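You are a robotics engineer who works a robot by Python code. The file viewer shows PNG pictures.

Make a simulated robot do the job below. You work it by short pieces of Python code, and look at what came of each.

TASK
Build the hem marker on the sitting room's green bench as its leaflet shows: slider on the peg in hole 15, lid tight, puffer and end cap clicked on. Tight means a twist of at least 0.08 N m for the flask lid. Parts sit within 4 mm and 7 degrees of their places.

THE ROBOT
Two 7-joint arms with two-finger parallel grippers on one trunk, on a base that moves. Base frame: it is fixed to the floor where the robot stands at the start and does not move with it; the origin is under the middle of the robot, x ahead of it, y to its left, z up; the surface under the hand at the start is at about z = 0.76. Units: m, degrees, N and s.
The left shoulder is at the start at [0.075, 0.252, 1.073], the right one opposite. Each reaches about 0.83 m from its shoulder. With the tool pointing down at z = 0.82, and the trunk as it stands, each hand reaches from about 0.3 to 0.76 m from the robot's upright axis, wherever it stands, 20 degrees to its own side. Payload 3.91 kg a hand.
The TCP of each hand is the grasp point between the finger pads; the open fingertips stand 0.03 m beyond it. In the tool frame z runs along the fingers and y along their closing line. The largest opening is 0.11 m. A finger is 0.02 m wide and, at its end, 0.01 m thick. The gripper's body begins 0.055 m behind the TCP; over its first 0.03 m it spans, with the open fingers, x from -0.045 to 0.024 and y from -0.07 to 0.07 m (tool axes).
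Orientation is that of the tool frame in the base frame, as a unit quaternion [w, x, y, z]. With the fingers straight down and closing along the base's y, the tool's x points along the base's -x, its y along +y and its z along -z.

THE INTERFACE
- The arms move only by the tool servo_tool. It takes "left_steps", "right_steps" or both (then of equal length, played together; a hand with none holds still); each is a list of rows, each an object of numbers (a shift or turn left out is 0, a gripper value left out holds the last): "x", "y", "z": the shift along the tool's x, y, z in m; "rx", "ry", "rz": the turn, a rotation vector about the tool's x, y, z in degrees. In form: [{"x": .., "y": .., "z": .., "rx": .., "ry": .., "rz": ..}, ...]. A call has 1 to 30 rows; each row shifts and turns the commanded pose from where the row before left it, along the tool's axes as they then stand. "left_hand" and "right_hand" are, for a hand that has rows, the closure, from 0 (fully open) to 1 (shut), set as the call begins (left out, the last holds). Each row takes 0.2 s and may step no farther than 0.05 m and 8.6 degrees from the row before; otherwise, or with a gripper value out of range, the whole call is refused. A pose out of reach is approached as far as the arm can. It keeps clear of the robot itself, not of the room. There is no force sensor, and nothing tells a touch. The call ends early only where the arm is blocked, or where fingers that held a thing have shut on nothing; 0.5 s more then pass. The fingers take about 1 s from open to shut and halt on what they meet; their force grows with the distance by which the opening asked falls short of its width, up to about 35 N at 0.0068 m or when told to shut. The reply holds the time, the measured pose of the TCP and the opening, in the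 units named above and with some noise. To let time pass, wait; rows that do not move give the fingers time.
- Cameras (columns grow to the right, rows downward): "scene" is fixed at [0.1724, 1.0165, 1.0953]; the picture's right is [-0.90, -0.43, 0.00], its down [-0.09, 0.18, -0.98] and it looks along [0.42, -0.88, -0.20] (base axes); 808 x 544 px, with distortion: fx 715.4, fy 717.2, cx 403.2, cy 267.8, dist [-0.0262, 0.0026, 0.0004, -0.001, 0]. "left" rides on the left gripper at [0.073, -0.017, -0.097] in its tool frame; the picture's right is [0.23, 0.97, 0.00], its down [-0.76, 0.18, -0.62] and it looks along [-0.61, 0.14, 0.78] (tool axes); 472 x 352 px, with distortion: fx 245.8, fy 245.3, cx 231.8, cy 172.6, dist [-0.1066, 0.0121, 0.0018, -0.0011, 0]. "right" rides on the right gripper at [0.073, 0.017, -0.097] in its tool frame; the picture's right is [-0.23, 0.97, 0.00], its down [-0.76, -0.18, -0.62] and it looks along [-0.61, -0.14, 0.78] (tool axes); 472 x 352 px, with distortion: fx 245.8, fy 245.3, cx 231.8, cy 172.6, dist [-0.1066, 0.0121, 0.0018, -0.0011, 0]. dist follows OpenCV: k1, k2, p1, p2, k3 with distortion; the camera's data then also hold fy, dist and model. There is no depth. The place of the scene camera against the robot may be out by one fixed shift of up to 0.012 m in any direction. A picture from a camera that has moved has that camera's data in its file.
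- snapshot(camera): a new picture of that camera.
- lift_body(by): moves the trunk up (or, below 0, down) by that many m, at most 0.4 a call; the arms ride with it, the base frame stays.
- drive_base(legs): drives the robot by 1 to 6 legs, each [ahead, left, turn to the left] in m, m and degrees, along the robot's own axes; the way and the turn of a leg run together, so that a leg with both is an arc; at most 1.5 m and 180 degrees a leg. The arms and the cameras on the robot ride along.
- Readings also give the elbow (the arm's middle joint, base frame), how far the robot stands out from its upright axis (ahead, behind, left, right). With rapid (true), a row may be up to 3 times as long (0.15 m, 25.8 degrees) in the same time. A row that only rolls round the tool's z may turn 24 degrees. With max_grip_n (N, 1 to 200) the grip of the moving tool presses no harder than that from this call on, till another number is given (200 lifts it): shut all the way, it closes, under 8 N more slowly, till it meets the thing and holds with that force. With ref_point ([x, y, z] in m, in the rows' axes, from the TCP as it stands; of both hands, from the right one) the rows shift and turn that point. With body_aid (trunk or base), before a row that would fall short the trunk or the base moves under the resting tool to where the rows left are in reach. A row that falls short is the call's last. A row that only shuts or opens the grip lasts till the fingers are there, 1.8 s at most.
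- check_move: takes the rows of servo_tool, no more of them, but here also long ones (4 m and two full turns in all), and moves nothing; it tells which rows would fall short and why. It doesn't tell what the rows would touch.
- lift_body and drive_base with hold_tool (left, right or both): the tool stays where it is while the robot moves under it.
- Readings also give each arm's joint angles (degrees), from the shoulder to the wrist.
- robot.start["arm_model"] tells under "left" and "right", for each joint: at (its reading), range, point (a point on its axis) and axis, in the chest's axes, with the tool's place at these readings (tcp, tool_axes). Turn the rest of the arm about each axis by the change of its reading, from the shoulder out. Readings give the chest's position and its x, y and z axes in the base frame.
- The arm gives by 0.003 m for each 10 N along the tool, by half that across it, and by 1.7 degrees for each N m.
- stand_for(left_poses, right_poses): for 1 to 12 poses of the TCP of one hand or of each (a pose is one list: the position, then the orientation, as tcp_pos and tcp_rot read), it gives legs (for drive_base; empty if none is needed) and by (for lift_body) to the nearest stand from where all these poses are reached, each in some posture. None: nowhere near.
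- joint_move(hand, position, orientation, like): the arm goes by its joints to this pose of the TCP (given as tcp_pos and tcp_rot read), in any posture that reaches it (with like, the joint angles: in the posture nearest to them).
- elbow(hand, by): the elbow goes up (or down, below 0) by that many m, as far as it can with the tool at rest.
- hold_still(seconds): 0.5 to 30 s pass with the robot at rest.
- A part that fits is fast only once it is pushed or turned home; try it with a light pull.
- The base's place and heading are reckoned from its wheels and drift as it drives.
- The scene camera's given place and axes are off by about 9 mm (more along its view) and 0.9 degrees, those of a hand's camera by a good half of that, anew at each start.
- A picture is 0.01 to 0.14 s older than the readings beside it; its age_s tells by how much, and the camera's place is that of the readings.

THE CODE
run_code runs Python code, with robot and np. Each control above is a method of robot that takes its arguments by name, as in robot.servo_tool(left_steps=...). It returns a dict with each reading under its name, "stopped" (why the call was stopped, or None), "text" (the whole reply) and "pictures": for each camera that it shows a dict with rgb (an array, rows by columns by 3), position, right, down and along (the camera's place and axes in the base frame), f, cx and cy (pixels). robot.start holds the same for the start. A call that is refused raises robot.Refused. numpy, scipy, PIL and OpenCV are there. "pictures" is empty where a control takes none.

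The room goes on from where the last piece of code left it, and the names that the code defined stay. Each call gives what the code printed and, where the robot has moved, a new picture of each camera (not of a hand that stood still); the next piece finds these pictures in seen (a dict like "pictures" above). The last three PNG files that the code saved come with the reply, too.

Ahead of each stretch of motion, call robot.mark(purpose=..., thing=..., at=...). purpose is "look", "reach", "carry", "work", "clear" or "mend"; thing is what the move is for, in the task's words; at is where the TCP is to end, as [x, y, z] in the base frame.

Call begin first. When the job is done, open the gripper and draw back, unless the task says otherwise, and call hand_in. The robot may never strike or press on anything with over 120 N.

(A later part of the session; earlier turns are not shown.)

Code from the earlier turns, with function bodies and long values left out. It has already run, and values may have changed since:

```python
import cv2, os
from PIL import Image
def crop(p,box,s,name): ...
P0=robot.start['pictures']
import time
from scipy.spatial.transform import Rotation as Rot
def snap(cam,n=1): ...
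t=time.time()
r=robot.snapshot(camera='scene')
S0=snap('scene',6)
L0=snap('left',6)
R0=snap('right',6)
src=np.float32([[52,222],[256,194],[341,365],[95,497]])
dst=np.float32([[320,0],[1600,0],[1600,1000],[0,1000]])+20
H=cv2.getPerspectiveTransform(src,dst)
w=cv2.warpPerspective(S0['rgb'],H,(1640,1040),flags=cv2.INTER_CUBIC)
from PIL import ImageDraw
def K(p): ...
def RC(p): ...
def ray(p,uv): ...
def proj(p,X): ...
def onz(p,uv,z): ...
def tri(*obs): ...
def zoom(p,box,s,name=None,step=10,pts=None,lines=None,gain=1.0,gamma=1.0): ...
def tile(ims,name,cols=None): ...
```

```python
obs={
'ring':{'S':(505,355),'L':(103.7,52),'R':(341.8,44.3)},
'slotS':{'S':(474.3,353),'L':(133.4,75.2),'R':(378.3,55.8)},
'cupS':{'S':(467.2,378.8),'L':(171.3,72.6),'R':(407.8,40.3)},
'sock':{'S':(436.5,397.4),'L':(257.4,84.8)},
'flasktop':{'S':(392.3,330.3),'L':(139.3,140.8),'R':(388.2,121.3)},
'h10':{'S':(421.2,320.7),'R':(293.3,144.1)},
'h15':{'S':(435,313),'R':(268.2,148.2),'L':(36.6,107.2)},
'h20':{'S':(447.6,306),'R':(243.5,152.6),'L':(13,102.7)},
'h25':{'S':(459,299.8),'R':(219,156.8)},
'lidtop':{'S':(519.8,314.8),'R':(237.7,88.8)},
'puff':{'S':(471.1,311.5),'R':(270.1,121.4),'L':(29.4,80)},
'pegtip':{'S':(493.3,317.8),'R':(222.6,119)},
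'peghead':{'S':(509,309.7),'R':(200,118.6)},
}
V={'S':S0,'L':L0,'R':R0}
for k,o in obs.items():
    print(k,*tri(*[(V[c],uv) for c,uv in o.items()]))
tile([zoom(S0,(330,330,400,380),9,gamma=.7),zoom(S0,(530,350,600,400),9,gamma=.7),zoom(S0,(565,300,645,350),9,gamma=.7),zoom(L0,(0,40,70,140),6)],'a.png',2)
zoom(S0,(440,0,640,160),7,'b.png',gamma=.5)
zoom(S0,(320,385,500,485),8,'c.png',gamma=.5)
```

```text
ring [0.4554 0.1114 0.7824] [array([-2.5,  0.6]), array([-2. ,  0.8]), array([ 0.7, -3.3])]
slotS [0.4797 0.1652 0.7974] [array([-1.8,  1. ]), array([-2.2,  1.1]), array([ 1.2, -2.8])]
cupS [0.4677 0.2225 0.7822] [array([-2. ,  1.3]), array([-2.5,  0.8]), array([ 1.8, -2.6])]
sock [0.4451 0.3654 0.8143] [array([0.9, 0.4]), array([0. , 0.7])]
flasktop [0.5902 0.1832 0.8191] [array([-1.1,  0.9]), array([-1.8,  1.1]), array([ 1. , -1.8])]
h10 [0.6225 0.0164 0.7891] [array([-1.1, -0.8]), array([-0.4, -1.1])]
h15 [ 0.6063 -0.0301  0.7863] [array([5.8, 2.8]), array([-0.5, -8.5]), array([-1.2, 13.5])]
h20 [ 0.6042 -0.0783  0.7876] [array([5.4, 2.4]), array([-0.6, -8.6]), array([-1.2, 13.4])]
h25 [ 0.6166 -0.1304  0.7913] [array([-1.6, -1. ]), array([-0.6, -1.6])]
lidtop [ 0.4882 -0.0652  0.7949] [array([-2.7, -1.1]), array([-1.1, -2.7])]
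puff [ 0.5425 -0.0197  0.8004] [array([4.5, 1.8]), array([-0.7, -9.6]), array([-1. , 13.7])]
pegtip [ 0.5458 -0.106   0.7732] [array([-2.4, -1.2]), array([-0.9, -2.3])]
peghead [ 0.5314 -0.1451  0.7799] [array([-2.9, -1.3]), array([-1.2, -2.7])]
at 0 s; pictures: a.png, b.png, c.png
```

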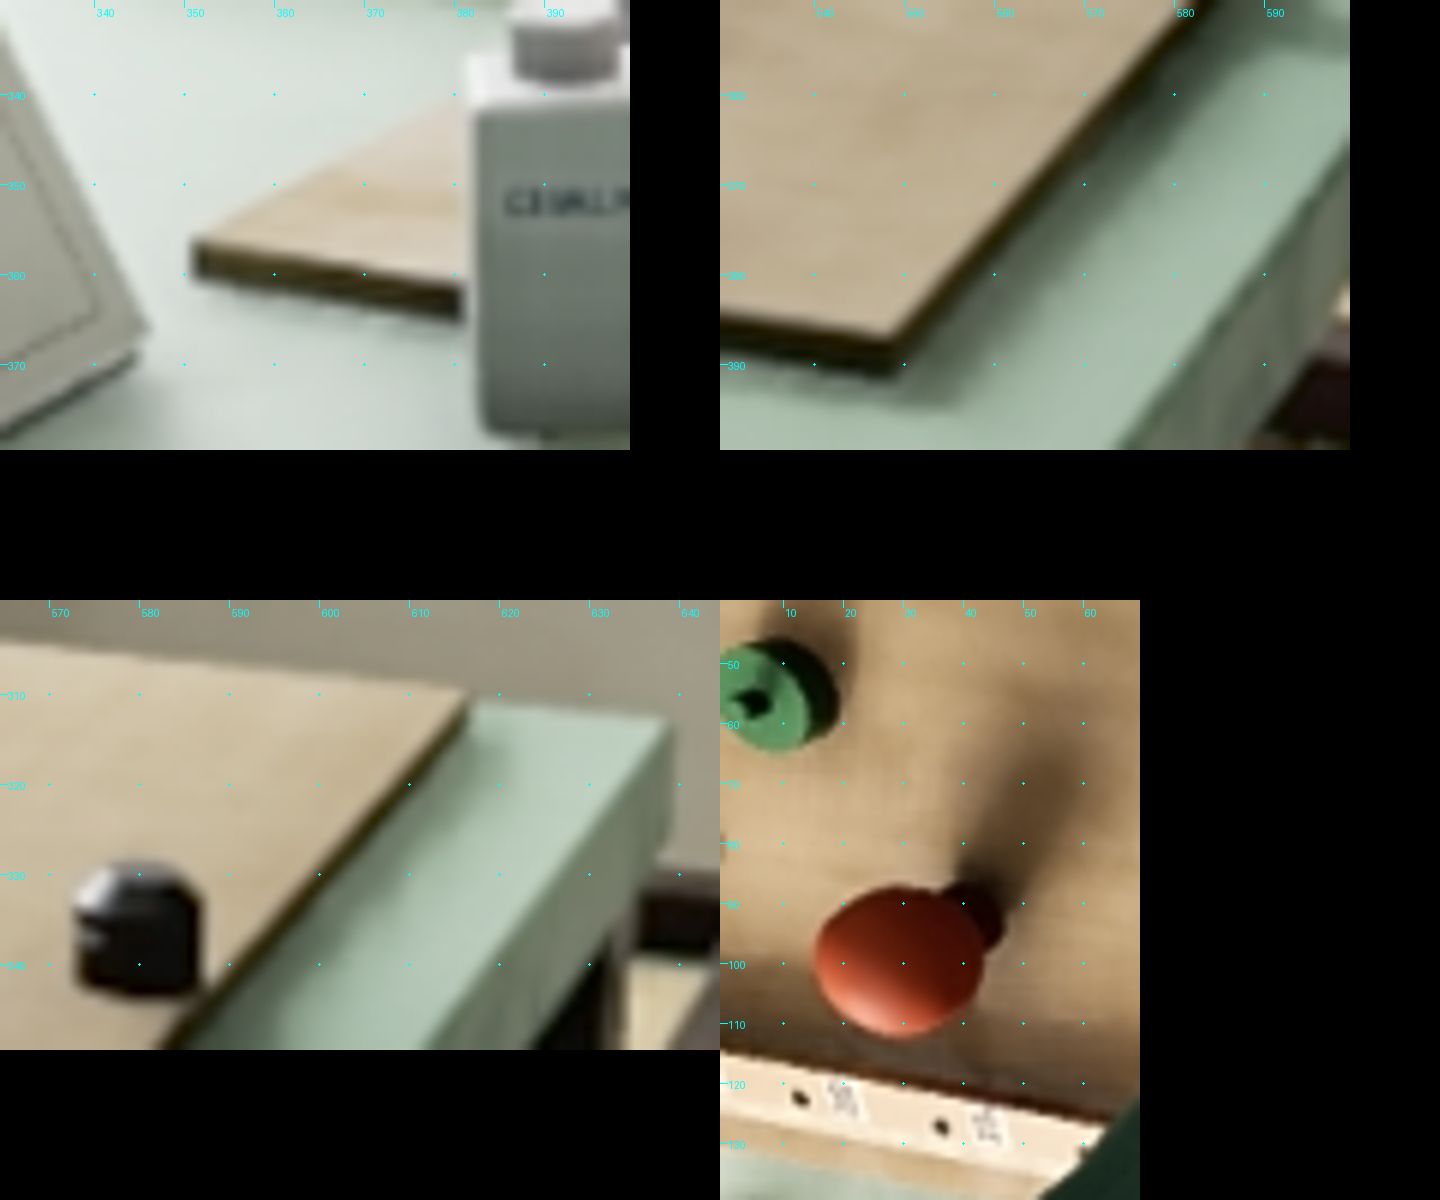

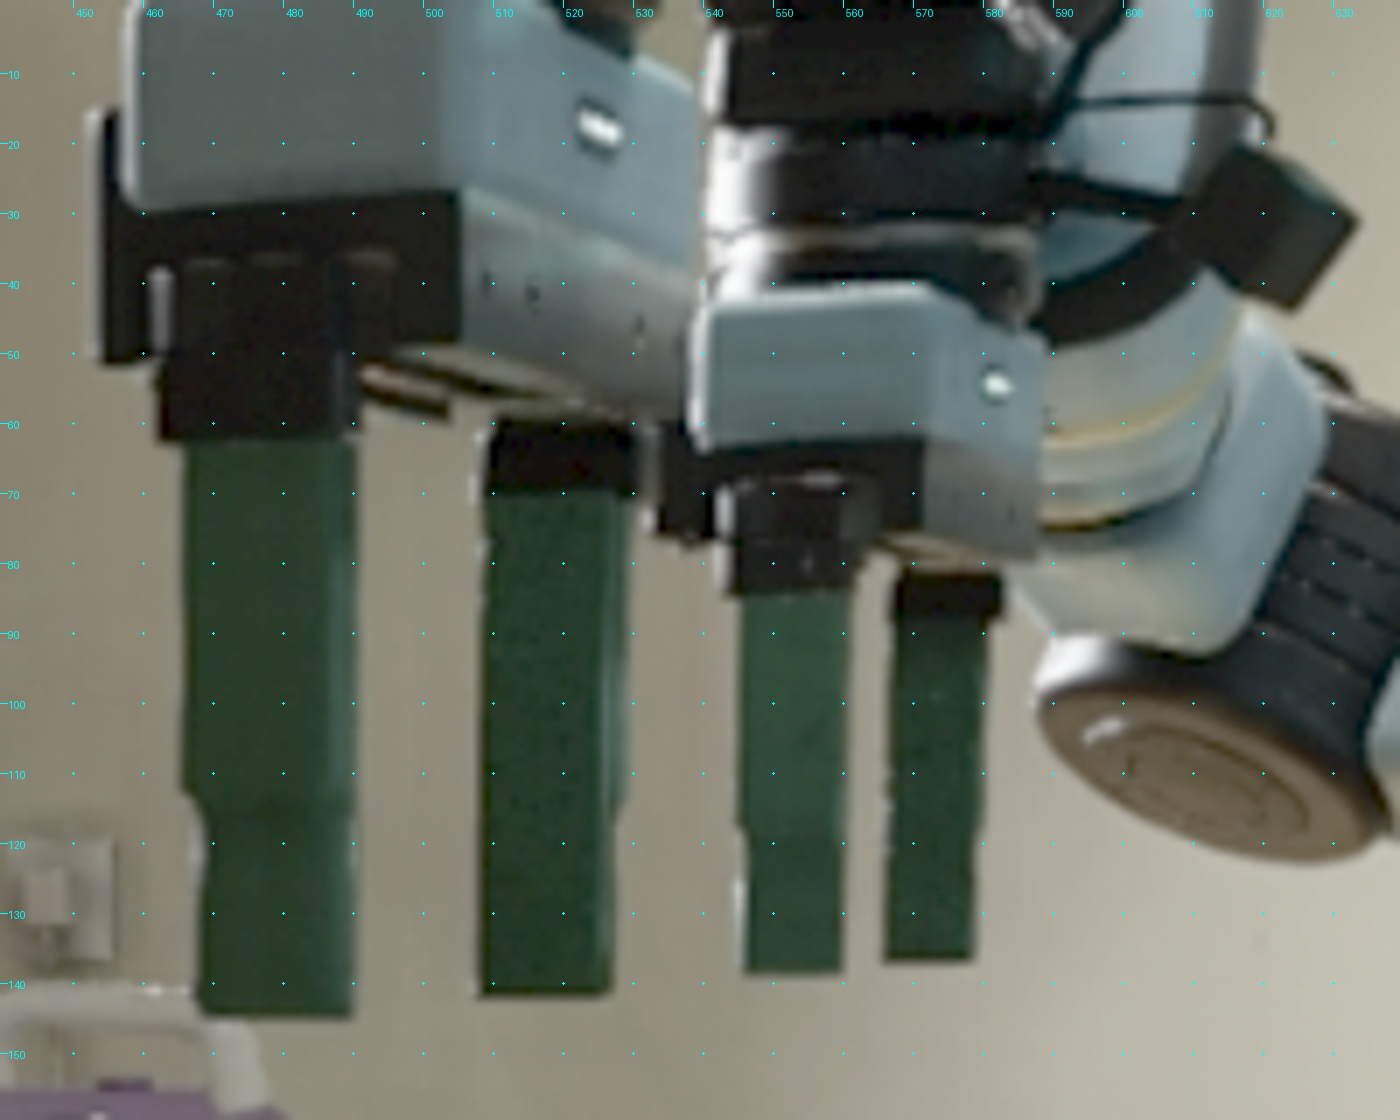

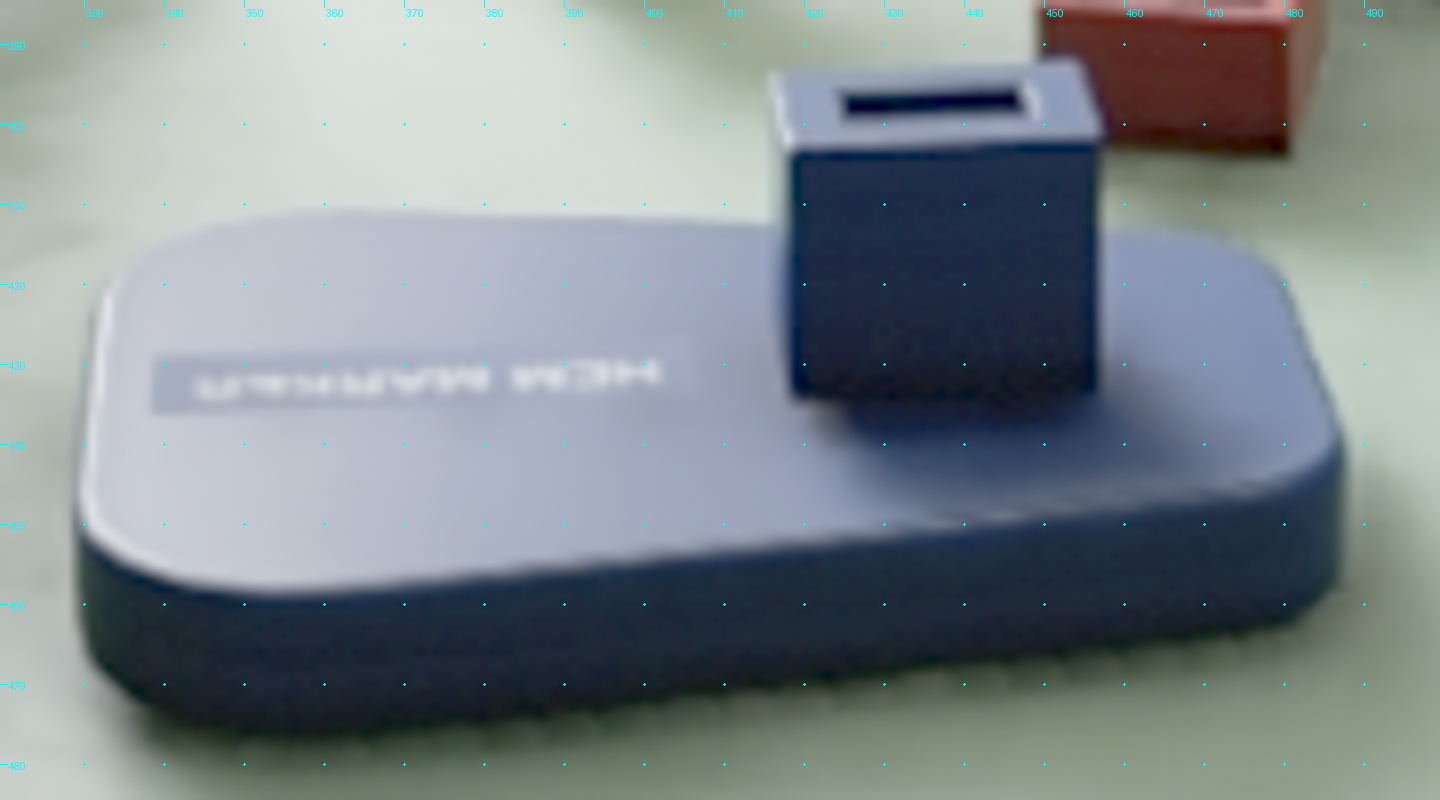

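```python
obs['h15']['L']=(36.3,127.2);obs['h20']['L']=(12.8,122.5);obs['puff']['L']=(29.3,99.7)
for c in ['left','right','scene']:
    for i in range(3):
        p=robot.snapshot(camera=c)['pictures'][c]; print(c,p['position'],p['right'],p['down'],p['along'],p['age_s'])
tile([zoom(L0,(80,80,150,150),10,gamma=.5),zoom(L0,(295,125,365,195),10,gamma=.7),zoom(R0,(100,140,170,210),10,gamma=.5),zoom(R0,(300,100,370,170),10,gamma=.6)],'a.png',2)
zoom(L0,(0,0,472,352),3.2,'b.png',step=20,gamma=.6)
zoom(R0,(0,0,472,352),3.2,'c.png',step=20,gamma=.6)
```

```text
left [0.3285 0.2969 1.1951] [-0.2278  0.9737  0.0001] [0.7609 0.1779 0.624 ] [ 0.6076  0.1423 -0.7814] 0.013
left [0.3285 0.2969 1.1951] [-0.2278  0.9737  0.0001] [0.7609 0.1779 0.624 ] [ 0.6076  0.1423 -0.7814] 0.013
left [0.3285 0.2969 1.1951] [-0.2278  0.9737  0.0001] [0.7609 0.1779 0.624 ] [ 0.6076  0.1423 -0.7814] 0.013
right [ 0.354  -0.0421  1.192 ] [0.2267 0.974  0.    ] [ 0.7613 -0.1771  0.6237] [ 0.6076 -0.1413 -0.7816] 0.031
right [ 0.354  -0.0421  1.192 ] [0.2267 0.974  0.    ] [ 0.7613 -0.1771  0.6237] [ 0.6076 -0.1413 -0.7816] 0.031
right [ 0.354  -0.0421  1.192 ] [0.2267 0.974  0.    ] [ 0.7613 -0.1771  0.6237] [ 0.6076 -0.1413 -0.7816] 0.031
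scene [0.1724 1.0165 1.0953] [-0.9016 -0.4326  0.    ] [-0.0859  0.179  -0.9801] [ 0.424  -0.8837 -0.1985] 0.031
scene [0.1724 1.0165 1.0953] [-0.9016 -0.4326  0.    ] [-0.0859  0.179  -0.9801] [ 0.424  -0.8837 -0.1985] 0.031
scene [0.1724 1.0165 1.0953] [-0.9016 -0.4326  0.    ] [-0.0859  0.179  -0.9801] [ 0.424  -0.8837 -0.1985] 0.031
at 0 s; pictures: a.png, b.png, c.png
```

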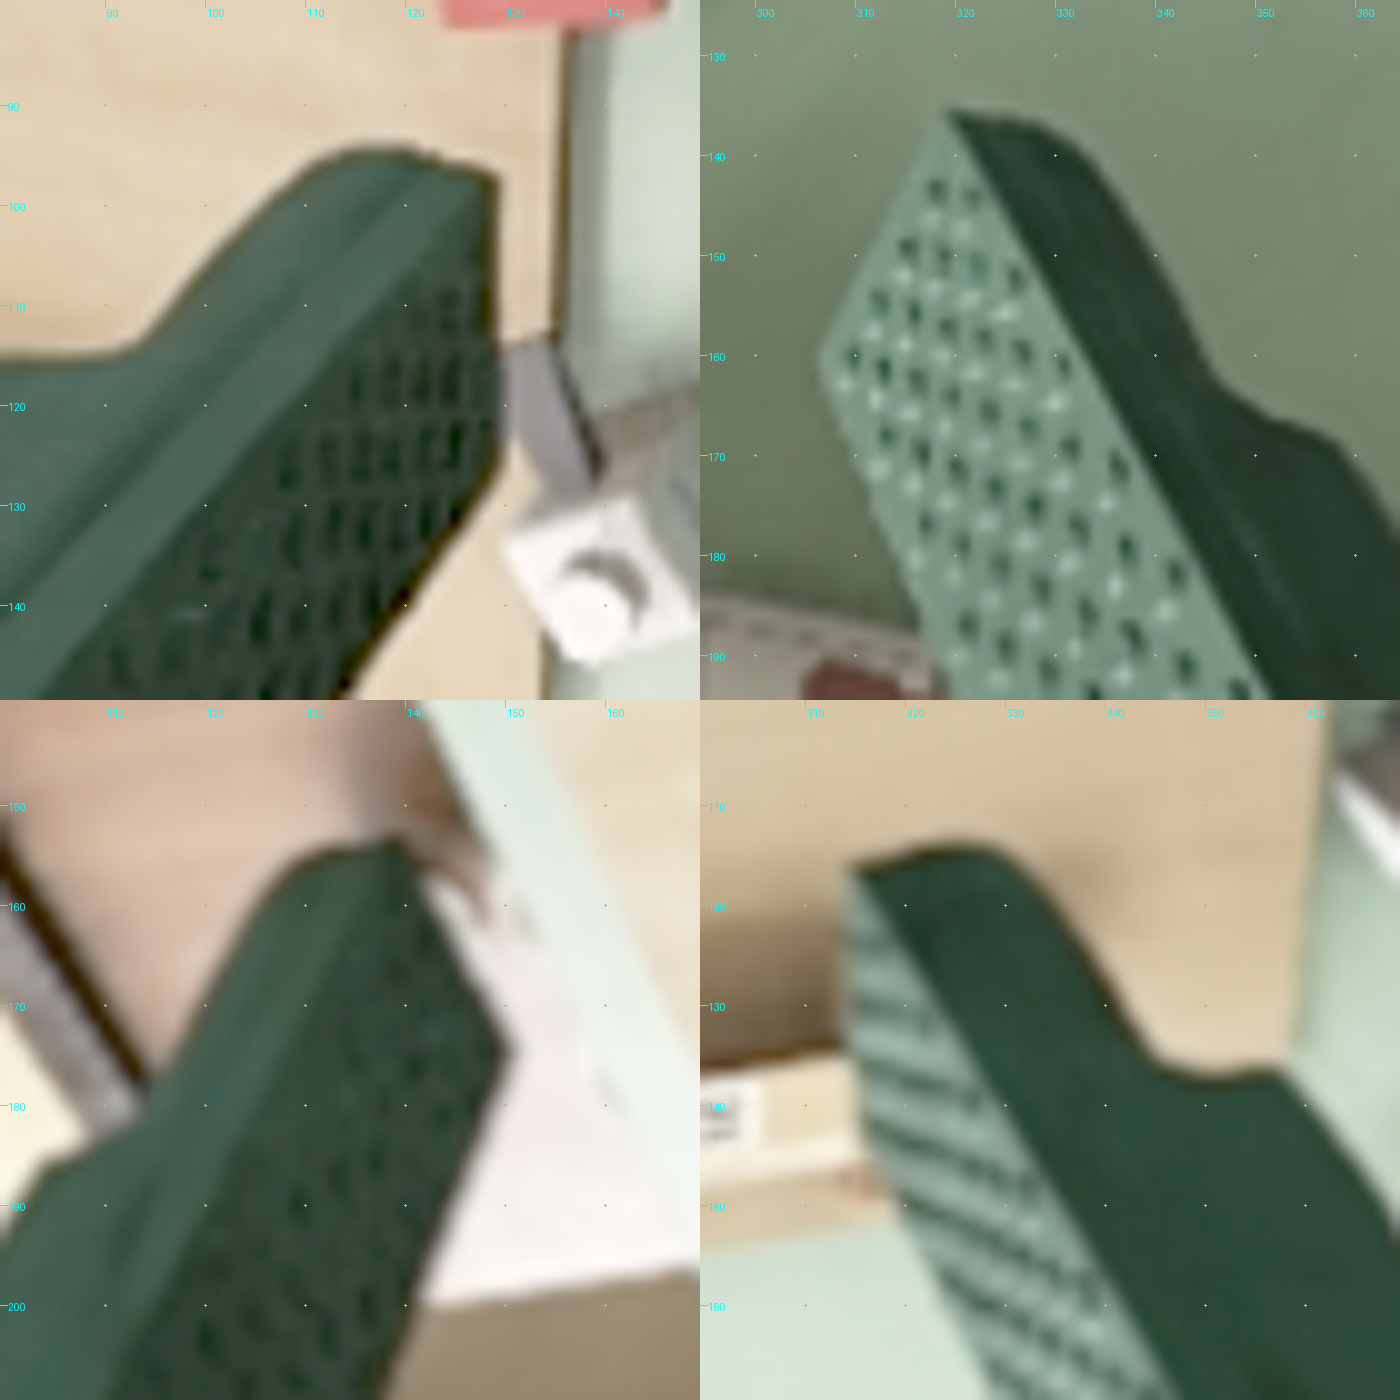

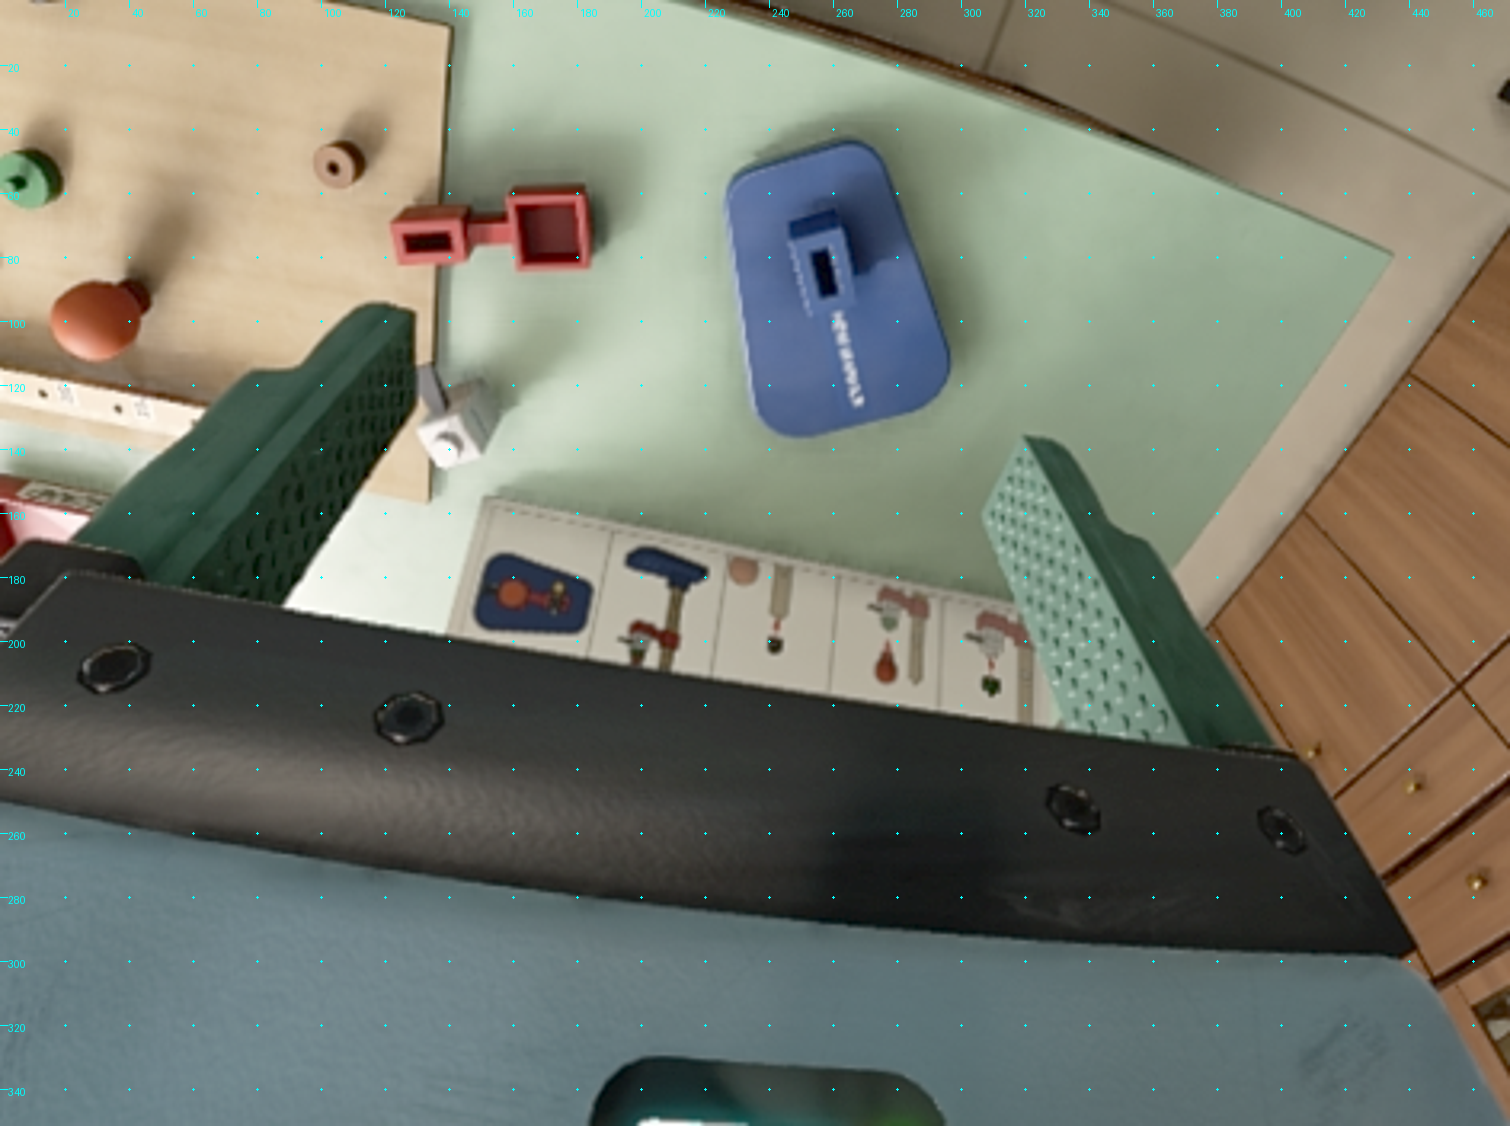

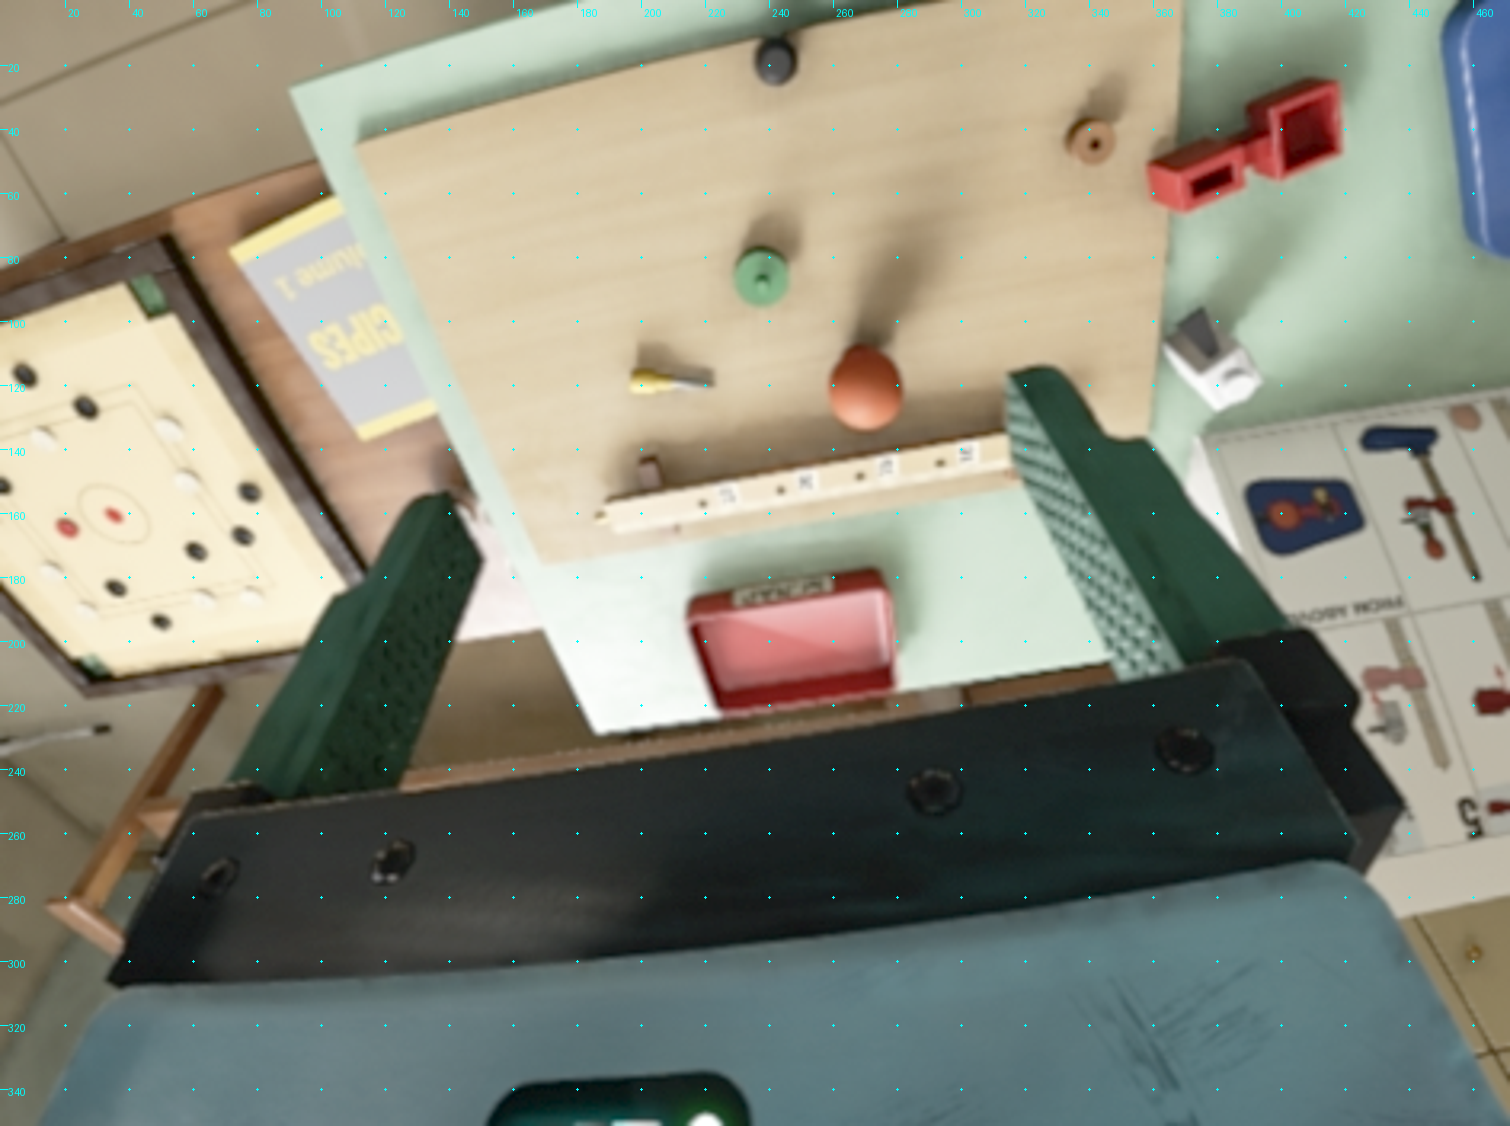

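```python
from scipy.optimize import least_squares
def q2R(q): return Rot.from_quat([q[1],q[2],q[3],q[0]]).as_matrix()
def R2q(R):
    q=Rot.from_matrix(R).as_quat(); return [float(q[3]),float(q[0]),float(q[1]),float(q[2])]
def rv(v): return Rot.from_rotvec(np.radians(v)).as_matrix()
def Rz(a): return rv([0,0,a])
def pose(r,h): return np.array(r[h+'_tcp_pos'],float),q2R(r[h+'_tcp_rot'])
pL,RL=pose(robot.start,'left'); pR,RR=pose(robot.start,'right')
NOM={'scene':(np.array(S0['position']),RC(S0)),'left':(np.array([.073,-.017,-.097]),RL.T@RC(L0)),'right':(np.array([.073,.017,-.097]),RR.T@RC(R0))}
INT={'scene':S0,'left':L0,'right':R0}
CAL={c:np.zeros(6) for c in NOM}
def mount(c,d=None):
    d=CAL[c] if d is None else d
    return NOM[c][0]+d[:3]*1e-3, NOM[c][1]@rv(d[3:])
def pj(c,Xc):
    p=INT[c];k1,k2,p1,p2,_=p['dist'];x=Xc[...,0]/Xc[...,2];y=Xc[...,1]/Xc[...,2];r=x*x+y*y;f=1+k1*r+k2*r*r
    return np.stack([p['f']*(x*f+2*p1*x*y+p2*(r+2*x*x))+p['cx'],p['fy']*(y*f+p1*(r+2*y*y)+2*p2*x*y)+p['cy']],-1)
POSES={'L0':('left',pL,RL),'R0':('right',pR,RR)}
# OBS: (view, point, uv, sigma); point = name (world) or (posename, name-or-xyz) (tool fixed)
OBS=[]
obs['bc1']={'S':(350.7,356.2),'L':(134,156.5)}
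obs['bc2']={'S':(548.8,387.2),'L':(140,7.3)}
obs['bc3']={'S':(616.7,309.8),'R':(111,45)}
obs['tc3']={'S':(639,312.8),'R':(89.8,27.5)}
obs['cap']={'S':(580,330.5),'R':(242,19.8)}
for k,o in obs.items():
    for c,uv in o.items(): OBS.append(({'S':'S','L':'L0','R':'R0'}[c],k,uv,.5))
for v,uvs in {'L0':[(129.5,97),(129.7,126),(319,135.3),(306,160.5)],'R0':[(139.3,152.7),(151,174.5),(313.8,115.8),(315.3,142.5)]}.items():
    for uv,(sx,sy) in zip(uvs,[(1,-1),(-1,-1),(1,1),(-1,1)]): OBS.append((v,(v,('F',sx,sy*.055)),uv,.6))
for v,uvs in {'L0':[(35,208),(127,223.5),(335,252),(400,259)],'R0':[(68,273),(122.5,268.5),(291.5,246.5),(369.5,233.5)]}.items():
    for i,uv in enumerate(uvs): OBS.append((v,(v,'screw%d'%i),uv,1.))
OBS+=[('S',('L0',('F',1,.055)),(490,144.7),.6),('S',('L0',('F',-1,-.055)),(507.8,141.8),.6),('S',('R0',('F',1,.055)),(560,138.4),.6),('S',('R0',('F',-1,-.055)),(565.7,137),.6)]
PTS={k:tri(*[(V[c],uv) for c,uv in o.items()])[0] for k,o in obs.items()}
for i,y in enumerate([-.05,-.03,.03,.05]): PTS['screw%d'%i]=np.array([.024,y,-.062])
CONS=[lambda P:[(np.linalg.norm(P['h10']-P['h25'])-.15)/.001,(P['h10'][2]-P['h25'][2])/.0005,(P['bc1'][2]-P['bc2'][2])/.0003,(P['bc1'][2]-P['bc3'][2])/.0003,(P['tc3'][2]-.76)/.004]]
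FING=np.array([.01,.03]); DP={}
def BA(verbose=True,sp=.4,sr=.08):
    global FING
    cams=list(NOM);vs=list(POSES);ns=list(PTS)
    x0=np.concatenate([CAL[c] for c in cams]+[DP.get(v,np.zeros(6)) for v in vs]+[PTS[n]*1e3 for n in ns]+[FING*1e3])
    def un(x):
        C={c:x[6*i:6*i+6] for i,c in enumerate(cams)};o=18
        D={v:x[o+6*i:o+6*i+6] for i,v in enumerate(vs)};o+=6*len(vs)
        P={n:x[o+3*i:o+3*i+3]*1e-3 for i,n in enumerate(ns)}
        return C,D,P,x[-2:]*1e-3
    def res(x,det=False):
        C,D,P,F=un(x);M={c:mount(c,C[c]) for c in cams}
        dR=Rot.from_rotvec(np.radians([D[v][3:] for v in vs])).as_matrix()
        T={v:(POSES[v][1]+D[v][:3]*1e-3,POSES[v][2]@dR[i]) for i,v in enumerate(vs)}
        W={'S':('scene',)+M['scene']}
        for v in vs:
            c=POSES[v][0];W[v]=(c,T[v][0]+T[v][1]@M[c][0],T[v][1]@M[c][1])
        r=[]
        for v,n,uv,s in OBS:
            if isinstance(n,str): X=P[n]
            else:
                m=n[1]; Xt=P[m] if isinstance(m,str) else np.array([m[1]*F[0],m[2],F[1]])
                X=T[n[0]][0]+T[n[0]][1]@Xt
            c,o,R=W[v]; e=pj(c,(X-o)@R)-uv; r.append(e/s)
            if det and np.abs(e/s).max()>1.8: print('  res',v,n,e.round(1))
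        for c in cams: r.append(C[c]/([9,9,9,.6,.6,.6] if c=='scene' else [4,4,4,.35,.35,.35]))
        for v in vs: r.append(D[v]/([sp]*3+[sr]*3))
        r.append((F-[.01,.03])/[.0007,.001])
        for f in CONS: r.append(np.array(f(P)))
        return np.concatenate(r)
    s=least_squares(res,x0,loss='soft_l1',f_scale=2.)
    C,D,P,FING=un(s.x);CAL.update(C);DP.update(D);PTS.update(P)
    sd=np.sqrt(np.diag(np.linalg.pinv(s.jac.T@s.jac)));Cs,_,Ps,_=un(sd)
    res(s.x,True);print('cost',s.cost,'F',FING)
    for c in cams: print(c,C[c].round(2),Cs[c].round(2))
    for n in ns:
        if verbose is True or (verbose and n in verbose): print(n,P[n],(Ps[n]*1e3).round(1))
BA()
```

```text
cost 20.332788975093532 F [0.0093 0.03  ]
scene [ -0.75 -11.51  -9.65   0.33  -0.52   0.77] [2.41 4.14 1.99 0.12 0.12 0.16]
left [-4.68  5.33  0.15  0.1  -0.22  0.19] [0.54 0.52 1.   0.2  0.17 0.12]
right [ 6.7   4.76 -3.38  0.3   0.1   0.4 ] [0.59 0.67 1.02 0.21 0.21 0.12]
ring [0.4563 0.1186 0.7833] [1.1 1.1 1.8]
slotS [0.4803 0.1725 0.799 ] [1.2 1.1 1.8]
cupS [0.4682 0.2298 0.7848] [1.2 1.1 1.9]
sock [0.4486 0.3687 0.814 ] [1.1 1.1 1.8]
flasktop [0.59   0.1896 0.8215] [1.5 1.2 1.8]
h10 [0.6238 0.0231 0.7888] [1.7 1.4 2. ]
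h15 [ 0.6219 -0.0267  0.7892] [1.7 1.5 2. ]
h20 [ 0.6204 -0.0764  0.7894] [1.7 1.7 2.1]
h25 [ 0.6196 -0.1268  0.7888] [1.8 1.6 2. ]
lidtop [ 0.4897 -0.0593  0.7919] [1.3 1.4 1.9]
puff [ 0.5563 -0.0162  0.8017] [1.4 1.4 1.9]
pegtip [ 0.548  -0.1012  0.7705] [1.6 1.7 2.1]
peghead [ 0.5339 -0.1413  0.7764] [1.6 1.8 2.1]
bc1 [0.6707 0.1623 0.7667] [2.2 1.6 2. ]
bc2 [0.3828 0.17   0.7667] [1.1 1.2 2. ]
bc3 [ 0.3717 -0.2463  0.7668] [1.4 2.2 2. ]
tc3 [ 0.3368 -0.2714  0.7592] [1.4 2.3 2.1]
cap [ 0.3887 -0.0301  0.7855] [1.1 1.2 1.9]
screw0 [ 0.0221 -0.0459 -0.062 ] [1.7 1.5 1.5]
screw1 [ 0.0227 -0.0248 -0.0625] [1.3 0.7 1.3]
screw2 [ 0.0234  0.0247 -0.063 ] [1.  0.6 1.2]
screw3 [ 0.0235  0.0449 -0.063 ] [1.  0.9 1.2]
at 0 s; pictures: none, as the robot has not moved
```

```python
def cam(c,rgb,p=None,R=None):
    o,M=mount(c)
    if c!='scene': o=p+R@o; M=R@M
    d=dict(INT[c]); d.update(rgb=rgb,position=o,right=M[:,0],down=M[:,1],along=M[:,2]); return d
IMG={'L0':L0['rgb'],'R0':R0['rgb'],'S0':S0['rgb']}
def tp(v):
    c,p,R=POSES[v]; d=DP.get(v,np.zeros(6)); return p+d[:3]*1e-3,R@rv(d[3:])
def view(v):
    if v[0]=='S': return cam('scene',IMG[v])
    return cam(POSES[v][0],IMG[v],*tp(v))
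def ortho(p,c,ex,ey,w,h,s=4000,gamma=1.,grid=.01,pts=None):
    c=np.array(c,float);ex=np.array(ex,float);ey=np.array(ey,float)
    W,H=int(w*s),int(h*s); a,b=np.meshgrid((np.arange(W)-W/2)/s,-(np.arange(H)-H/2)/s)
    X=c+a[...,None]*ex+b[...,None]*ey
    uv=pj('scene' if p['f']>500 else 'left',(X-p['position'])@RC(p)).astype(np.float32)
    rgb=(255*(p['rgb']/255.)**gamma).astype(np.uint8)
    im=Image.fromarray(cv2.remap(rgb,uv[...,0],uv[...,1],cv2.INTER_CUBIC)); d=ImageDraw.Draw(im)
    nx,ny=int(w/2/grid),int(h/2/grid)
    for i in range(-nx,nx+1):
        x=W/2+i*grid*s; d.text((x-5,2),'%d'%round(i*grid*1e3),fill=(0,255,255))
        for j in range(-ny,ny+1):
            y=H/2-j*grid*s; d.ellipse([x-1,y-1,x+1,y+1],fill=(0,255,255) if i or j else (255,0,255))
            if i==-nx: d.text((2,y-5),'%d'%round(j*grid*1e3),fill=(0,255,255))
    if pts is not None:
        for L in pts: d.line([(W/2+u*s,H/2-v*s) for u,v in L],fill=(255,255,0))
    return im
def top(p,c,w,h,yaw=0,**k): return ortho(p,c,Rz(yaw)[:,0],Rz(yaw)[:,1],w,h,**k)
S,L,R_=view('S0'),view('L0'),view('R0')
tile([top(L,PTS['sock'],.08,.06,s=8000,gamma=.6),top(S,PTS['sock'],.08,.06,s=8000,gamma=.6),top(L,PTS['slotS'],.08,.06,s=8000),top(R_,PTS['slotS'],.08,.06,s=8000),top(L,PTS['cupS'],.08,.06,s=8000),top(L,PTS['flasktop']-[0,0,.01],.08,.06,s=8000)],'a.png',2)
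tile([top(R_,[.62,-.03,.789],.38,.12,90),top(S,[.62,-.03,.789],.38,.12,90)],'b.png',1)
for n,uv in [('leaf bottom right',(346,366)),('leaf bottom left',(90,510))]: print(n,onz(S,uv,.762))
print(onz(L,(150.5,154.5),.762), onz(L,(435,78.5),.76))
top(R_,[.52,-.03,.77],.5,.4,90,s=3000,grid=.02).save('c.png')
```

```text
leaf bottom right [0.663  0.1896 0.762 ]
leaf bottom left [0.6726 0.6147 0.762 ]
[0.6598 0.1965 0.762 ] [0.3646 0.6996 0.76  ]
at 0 s; pictures: a.png, b.png, c.png
```

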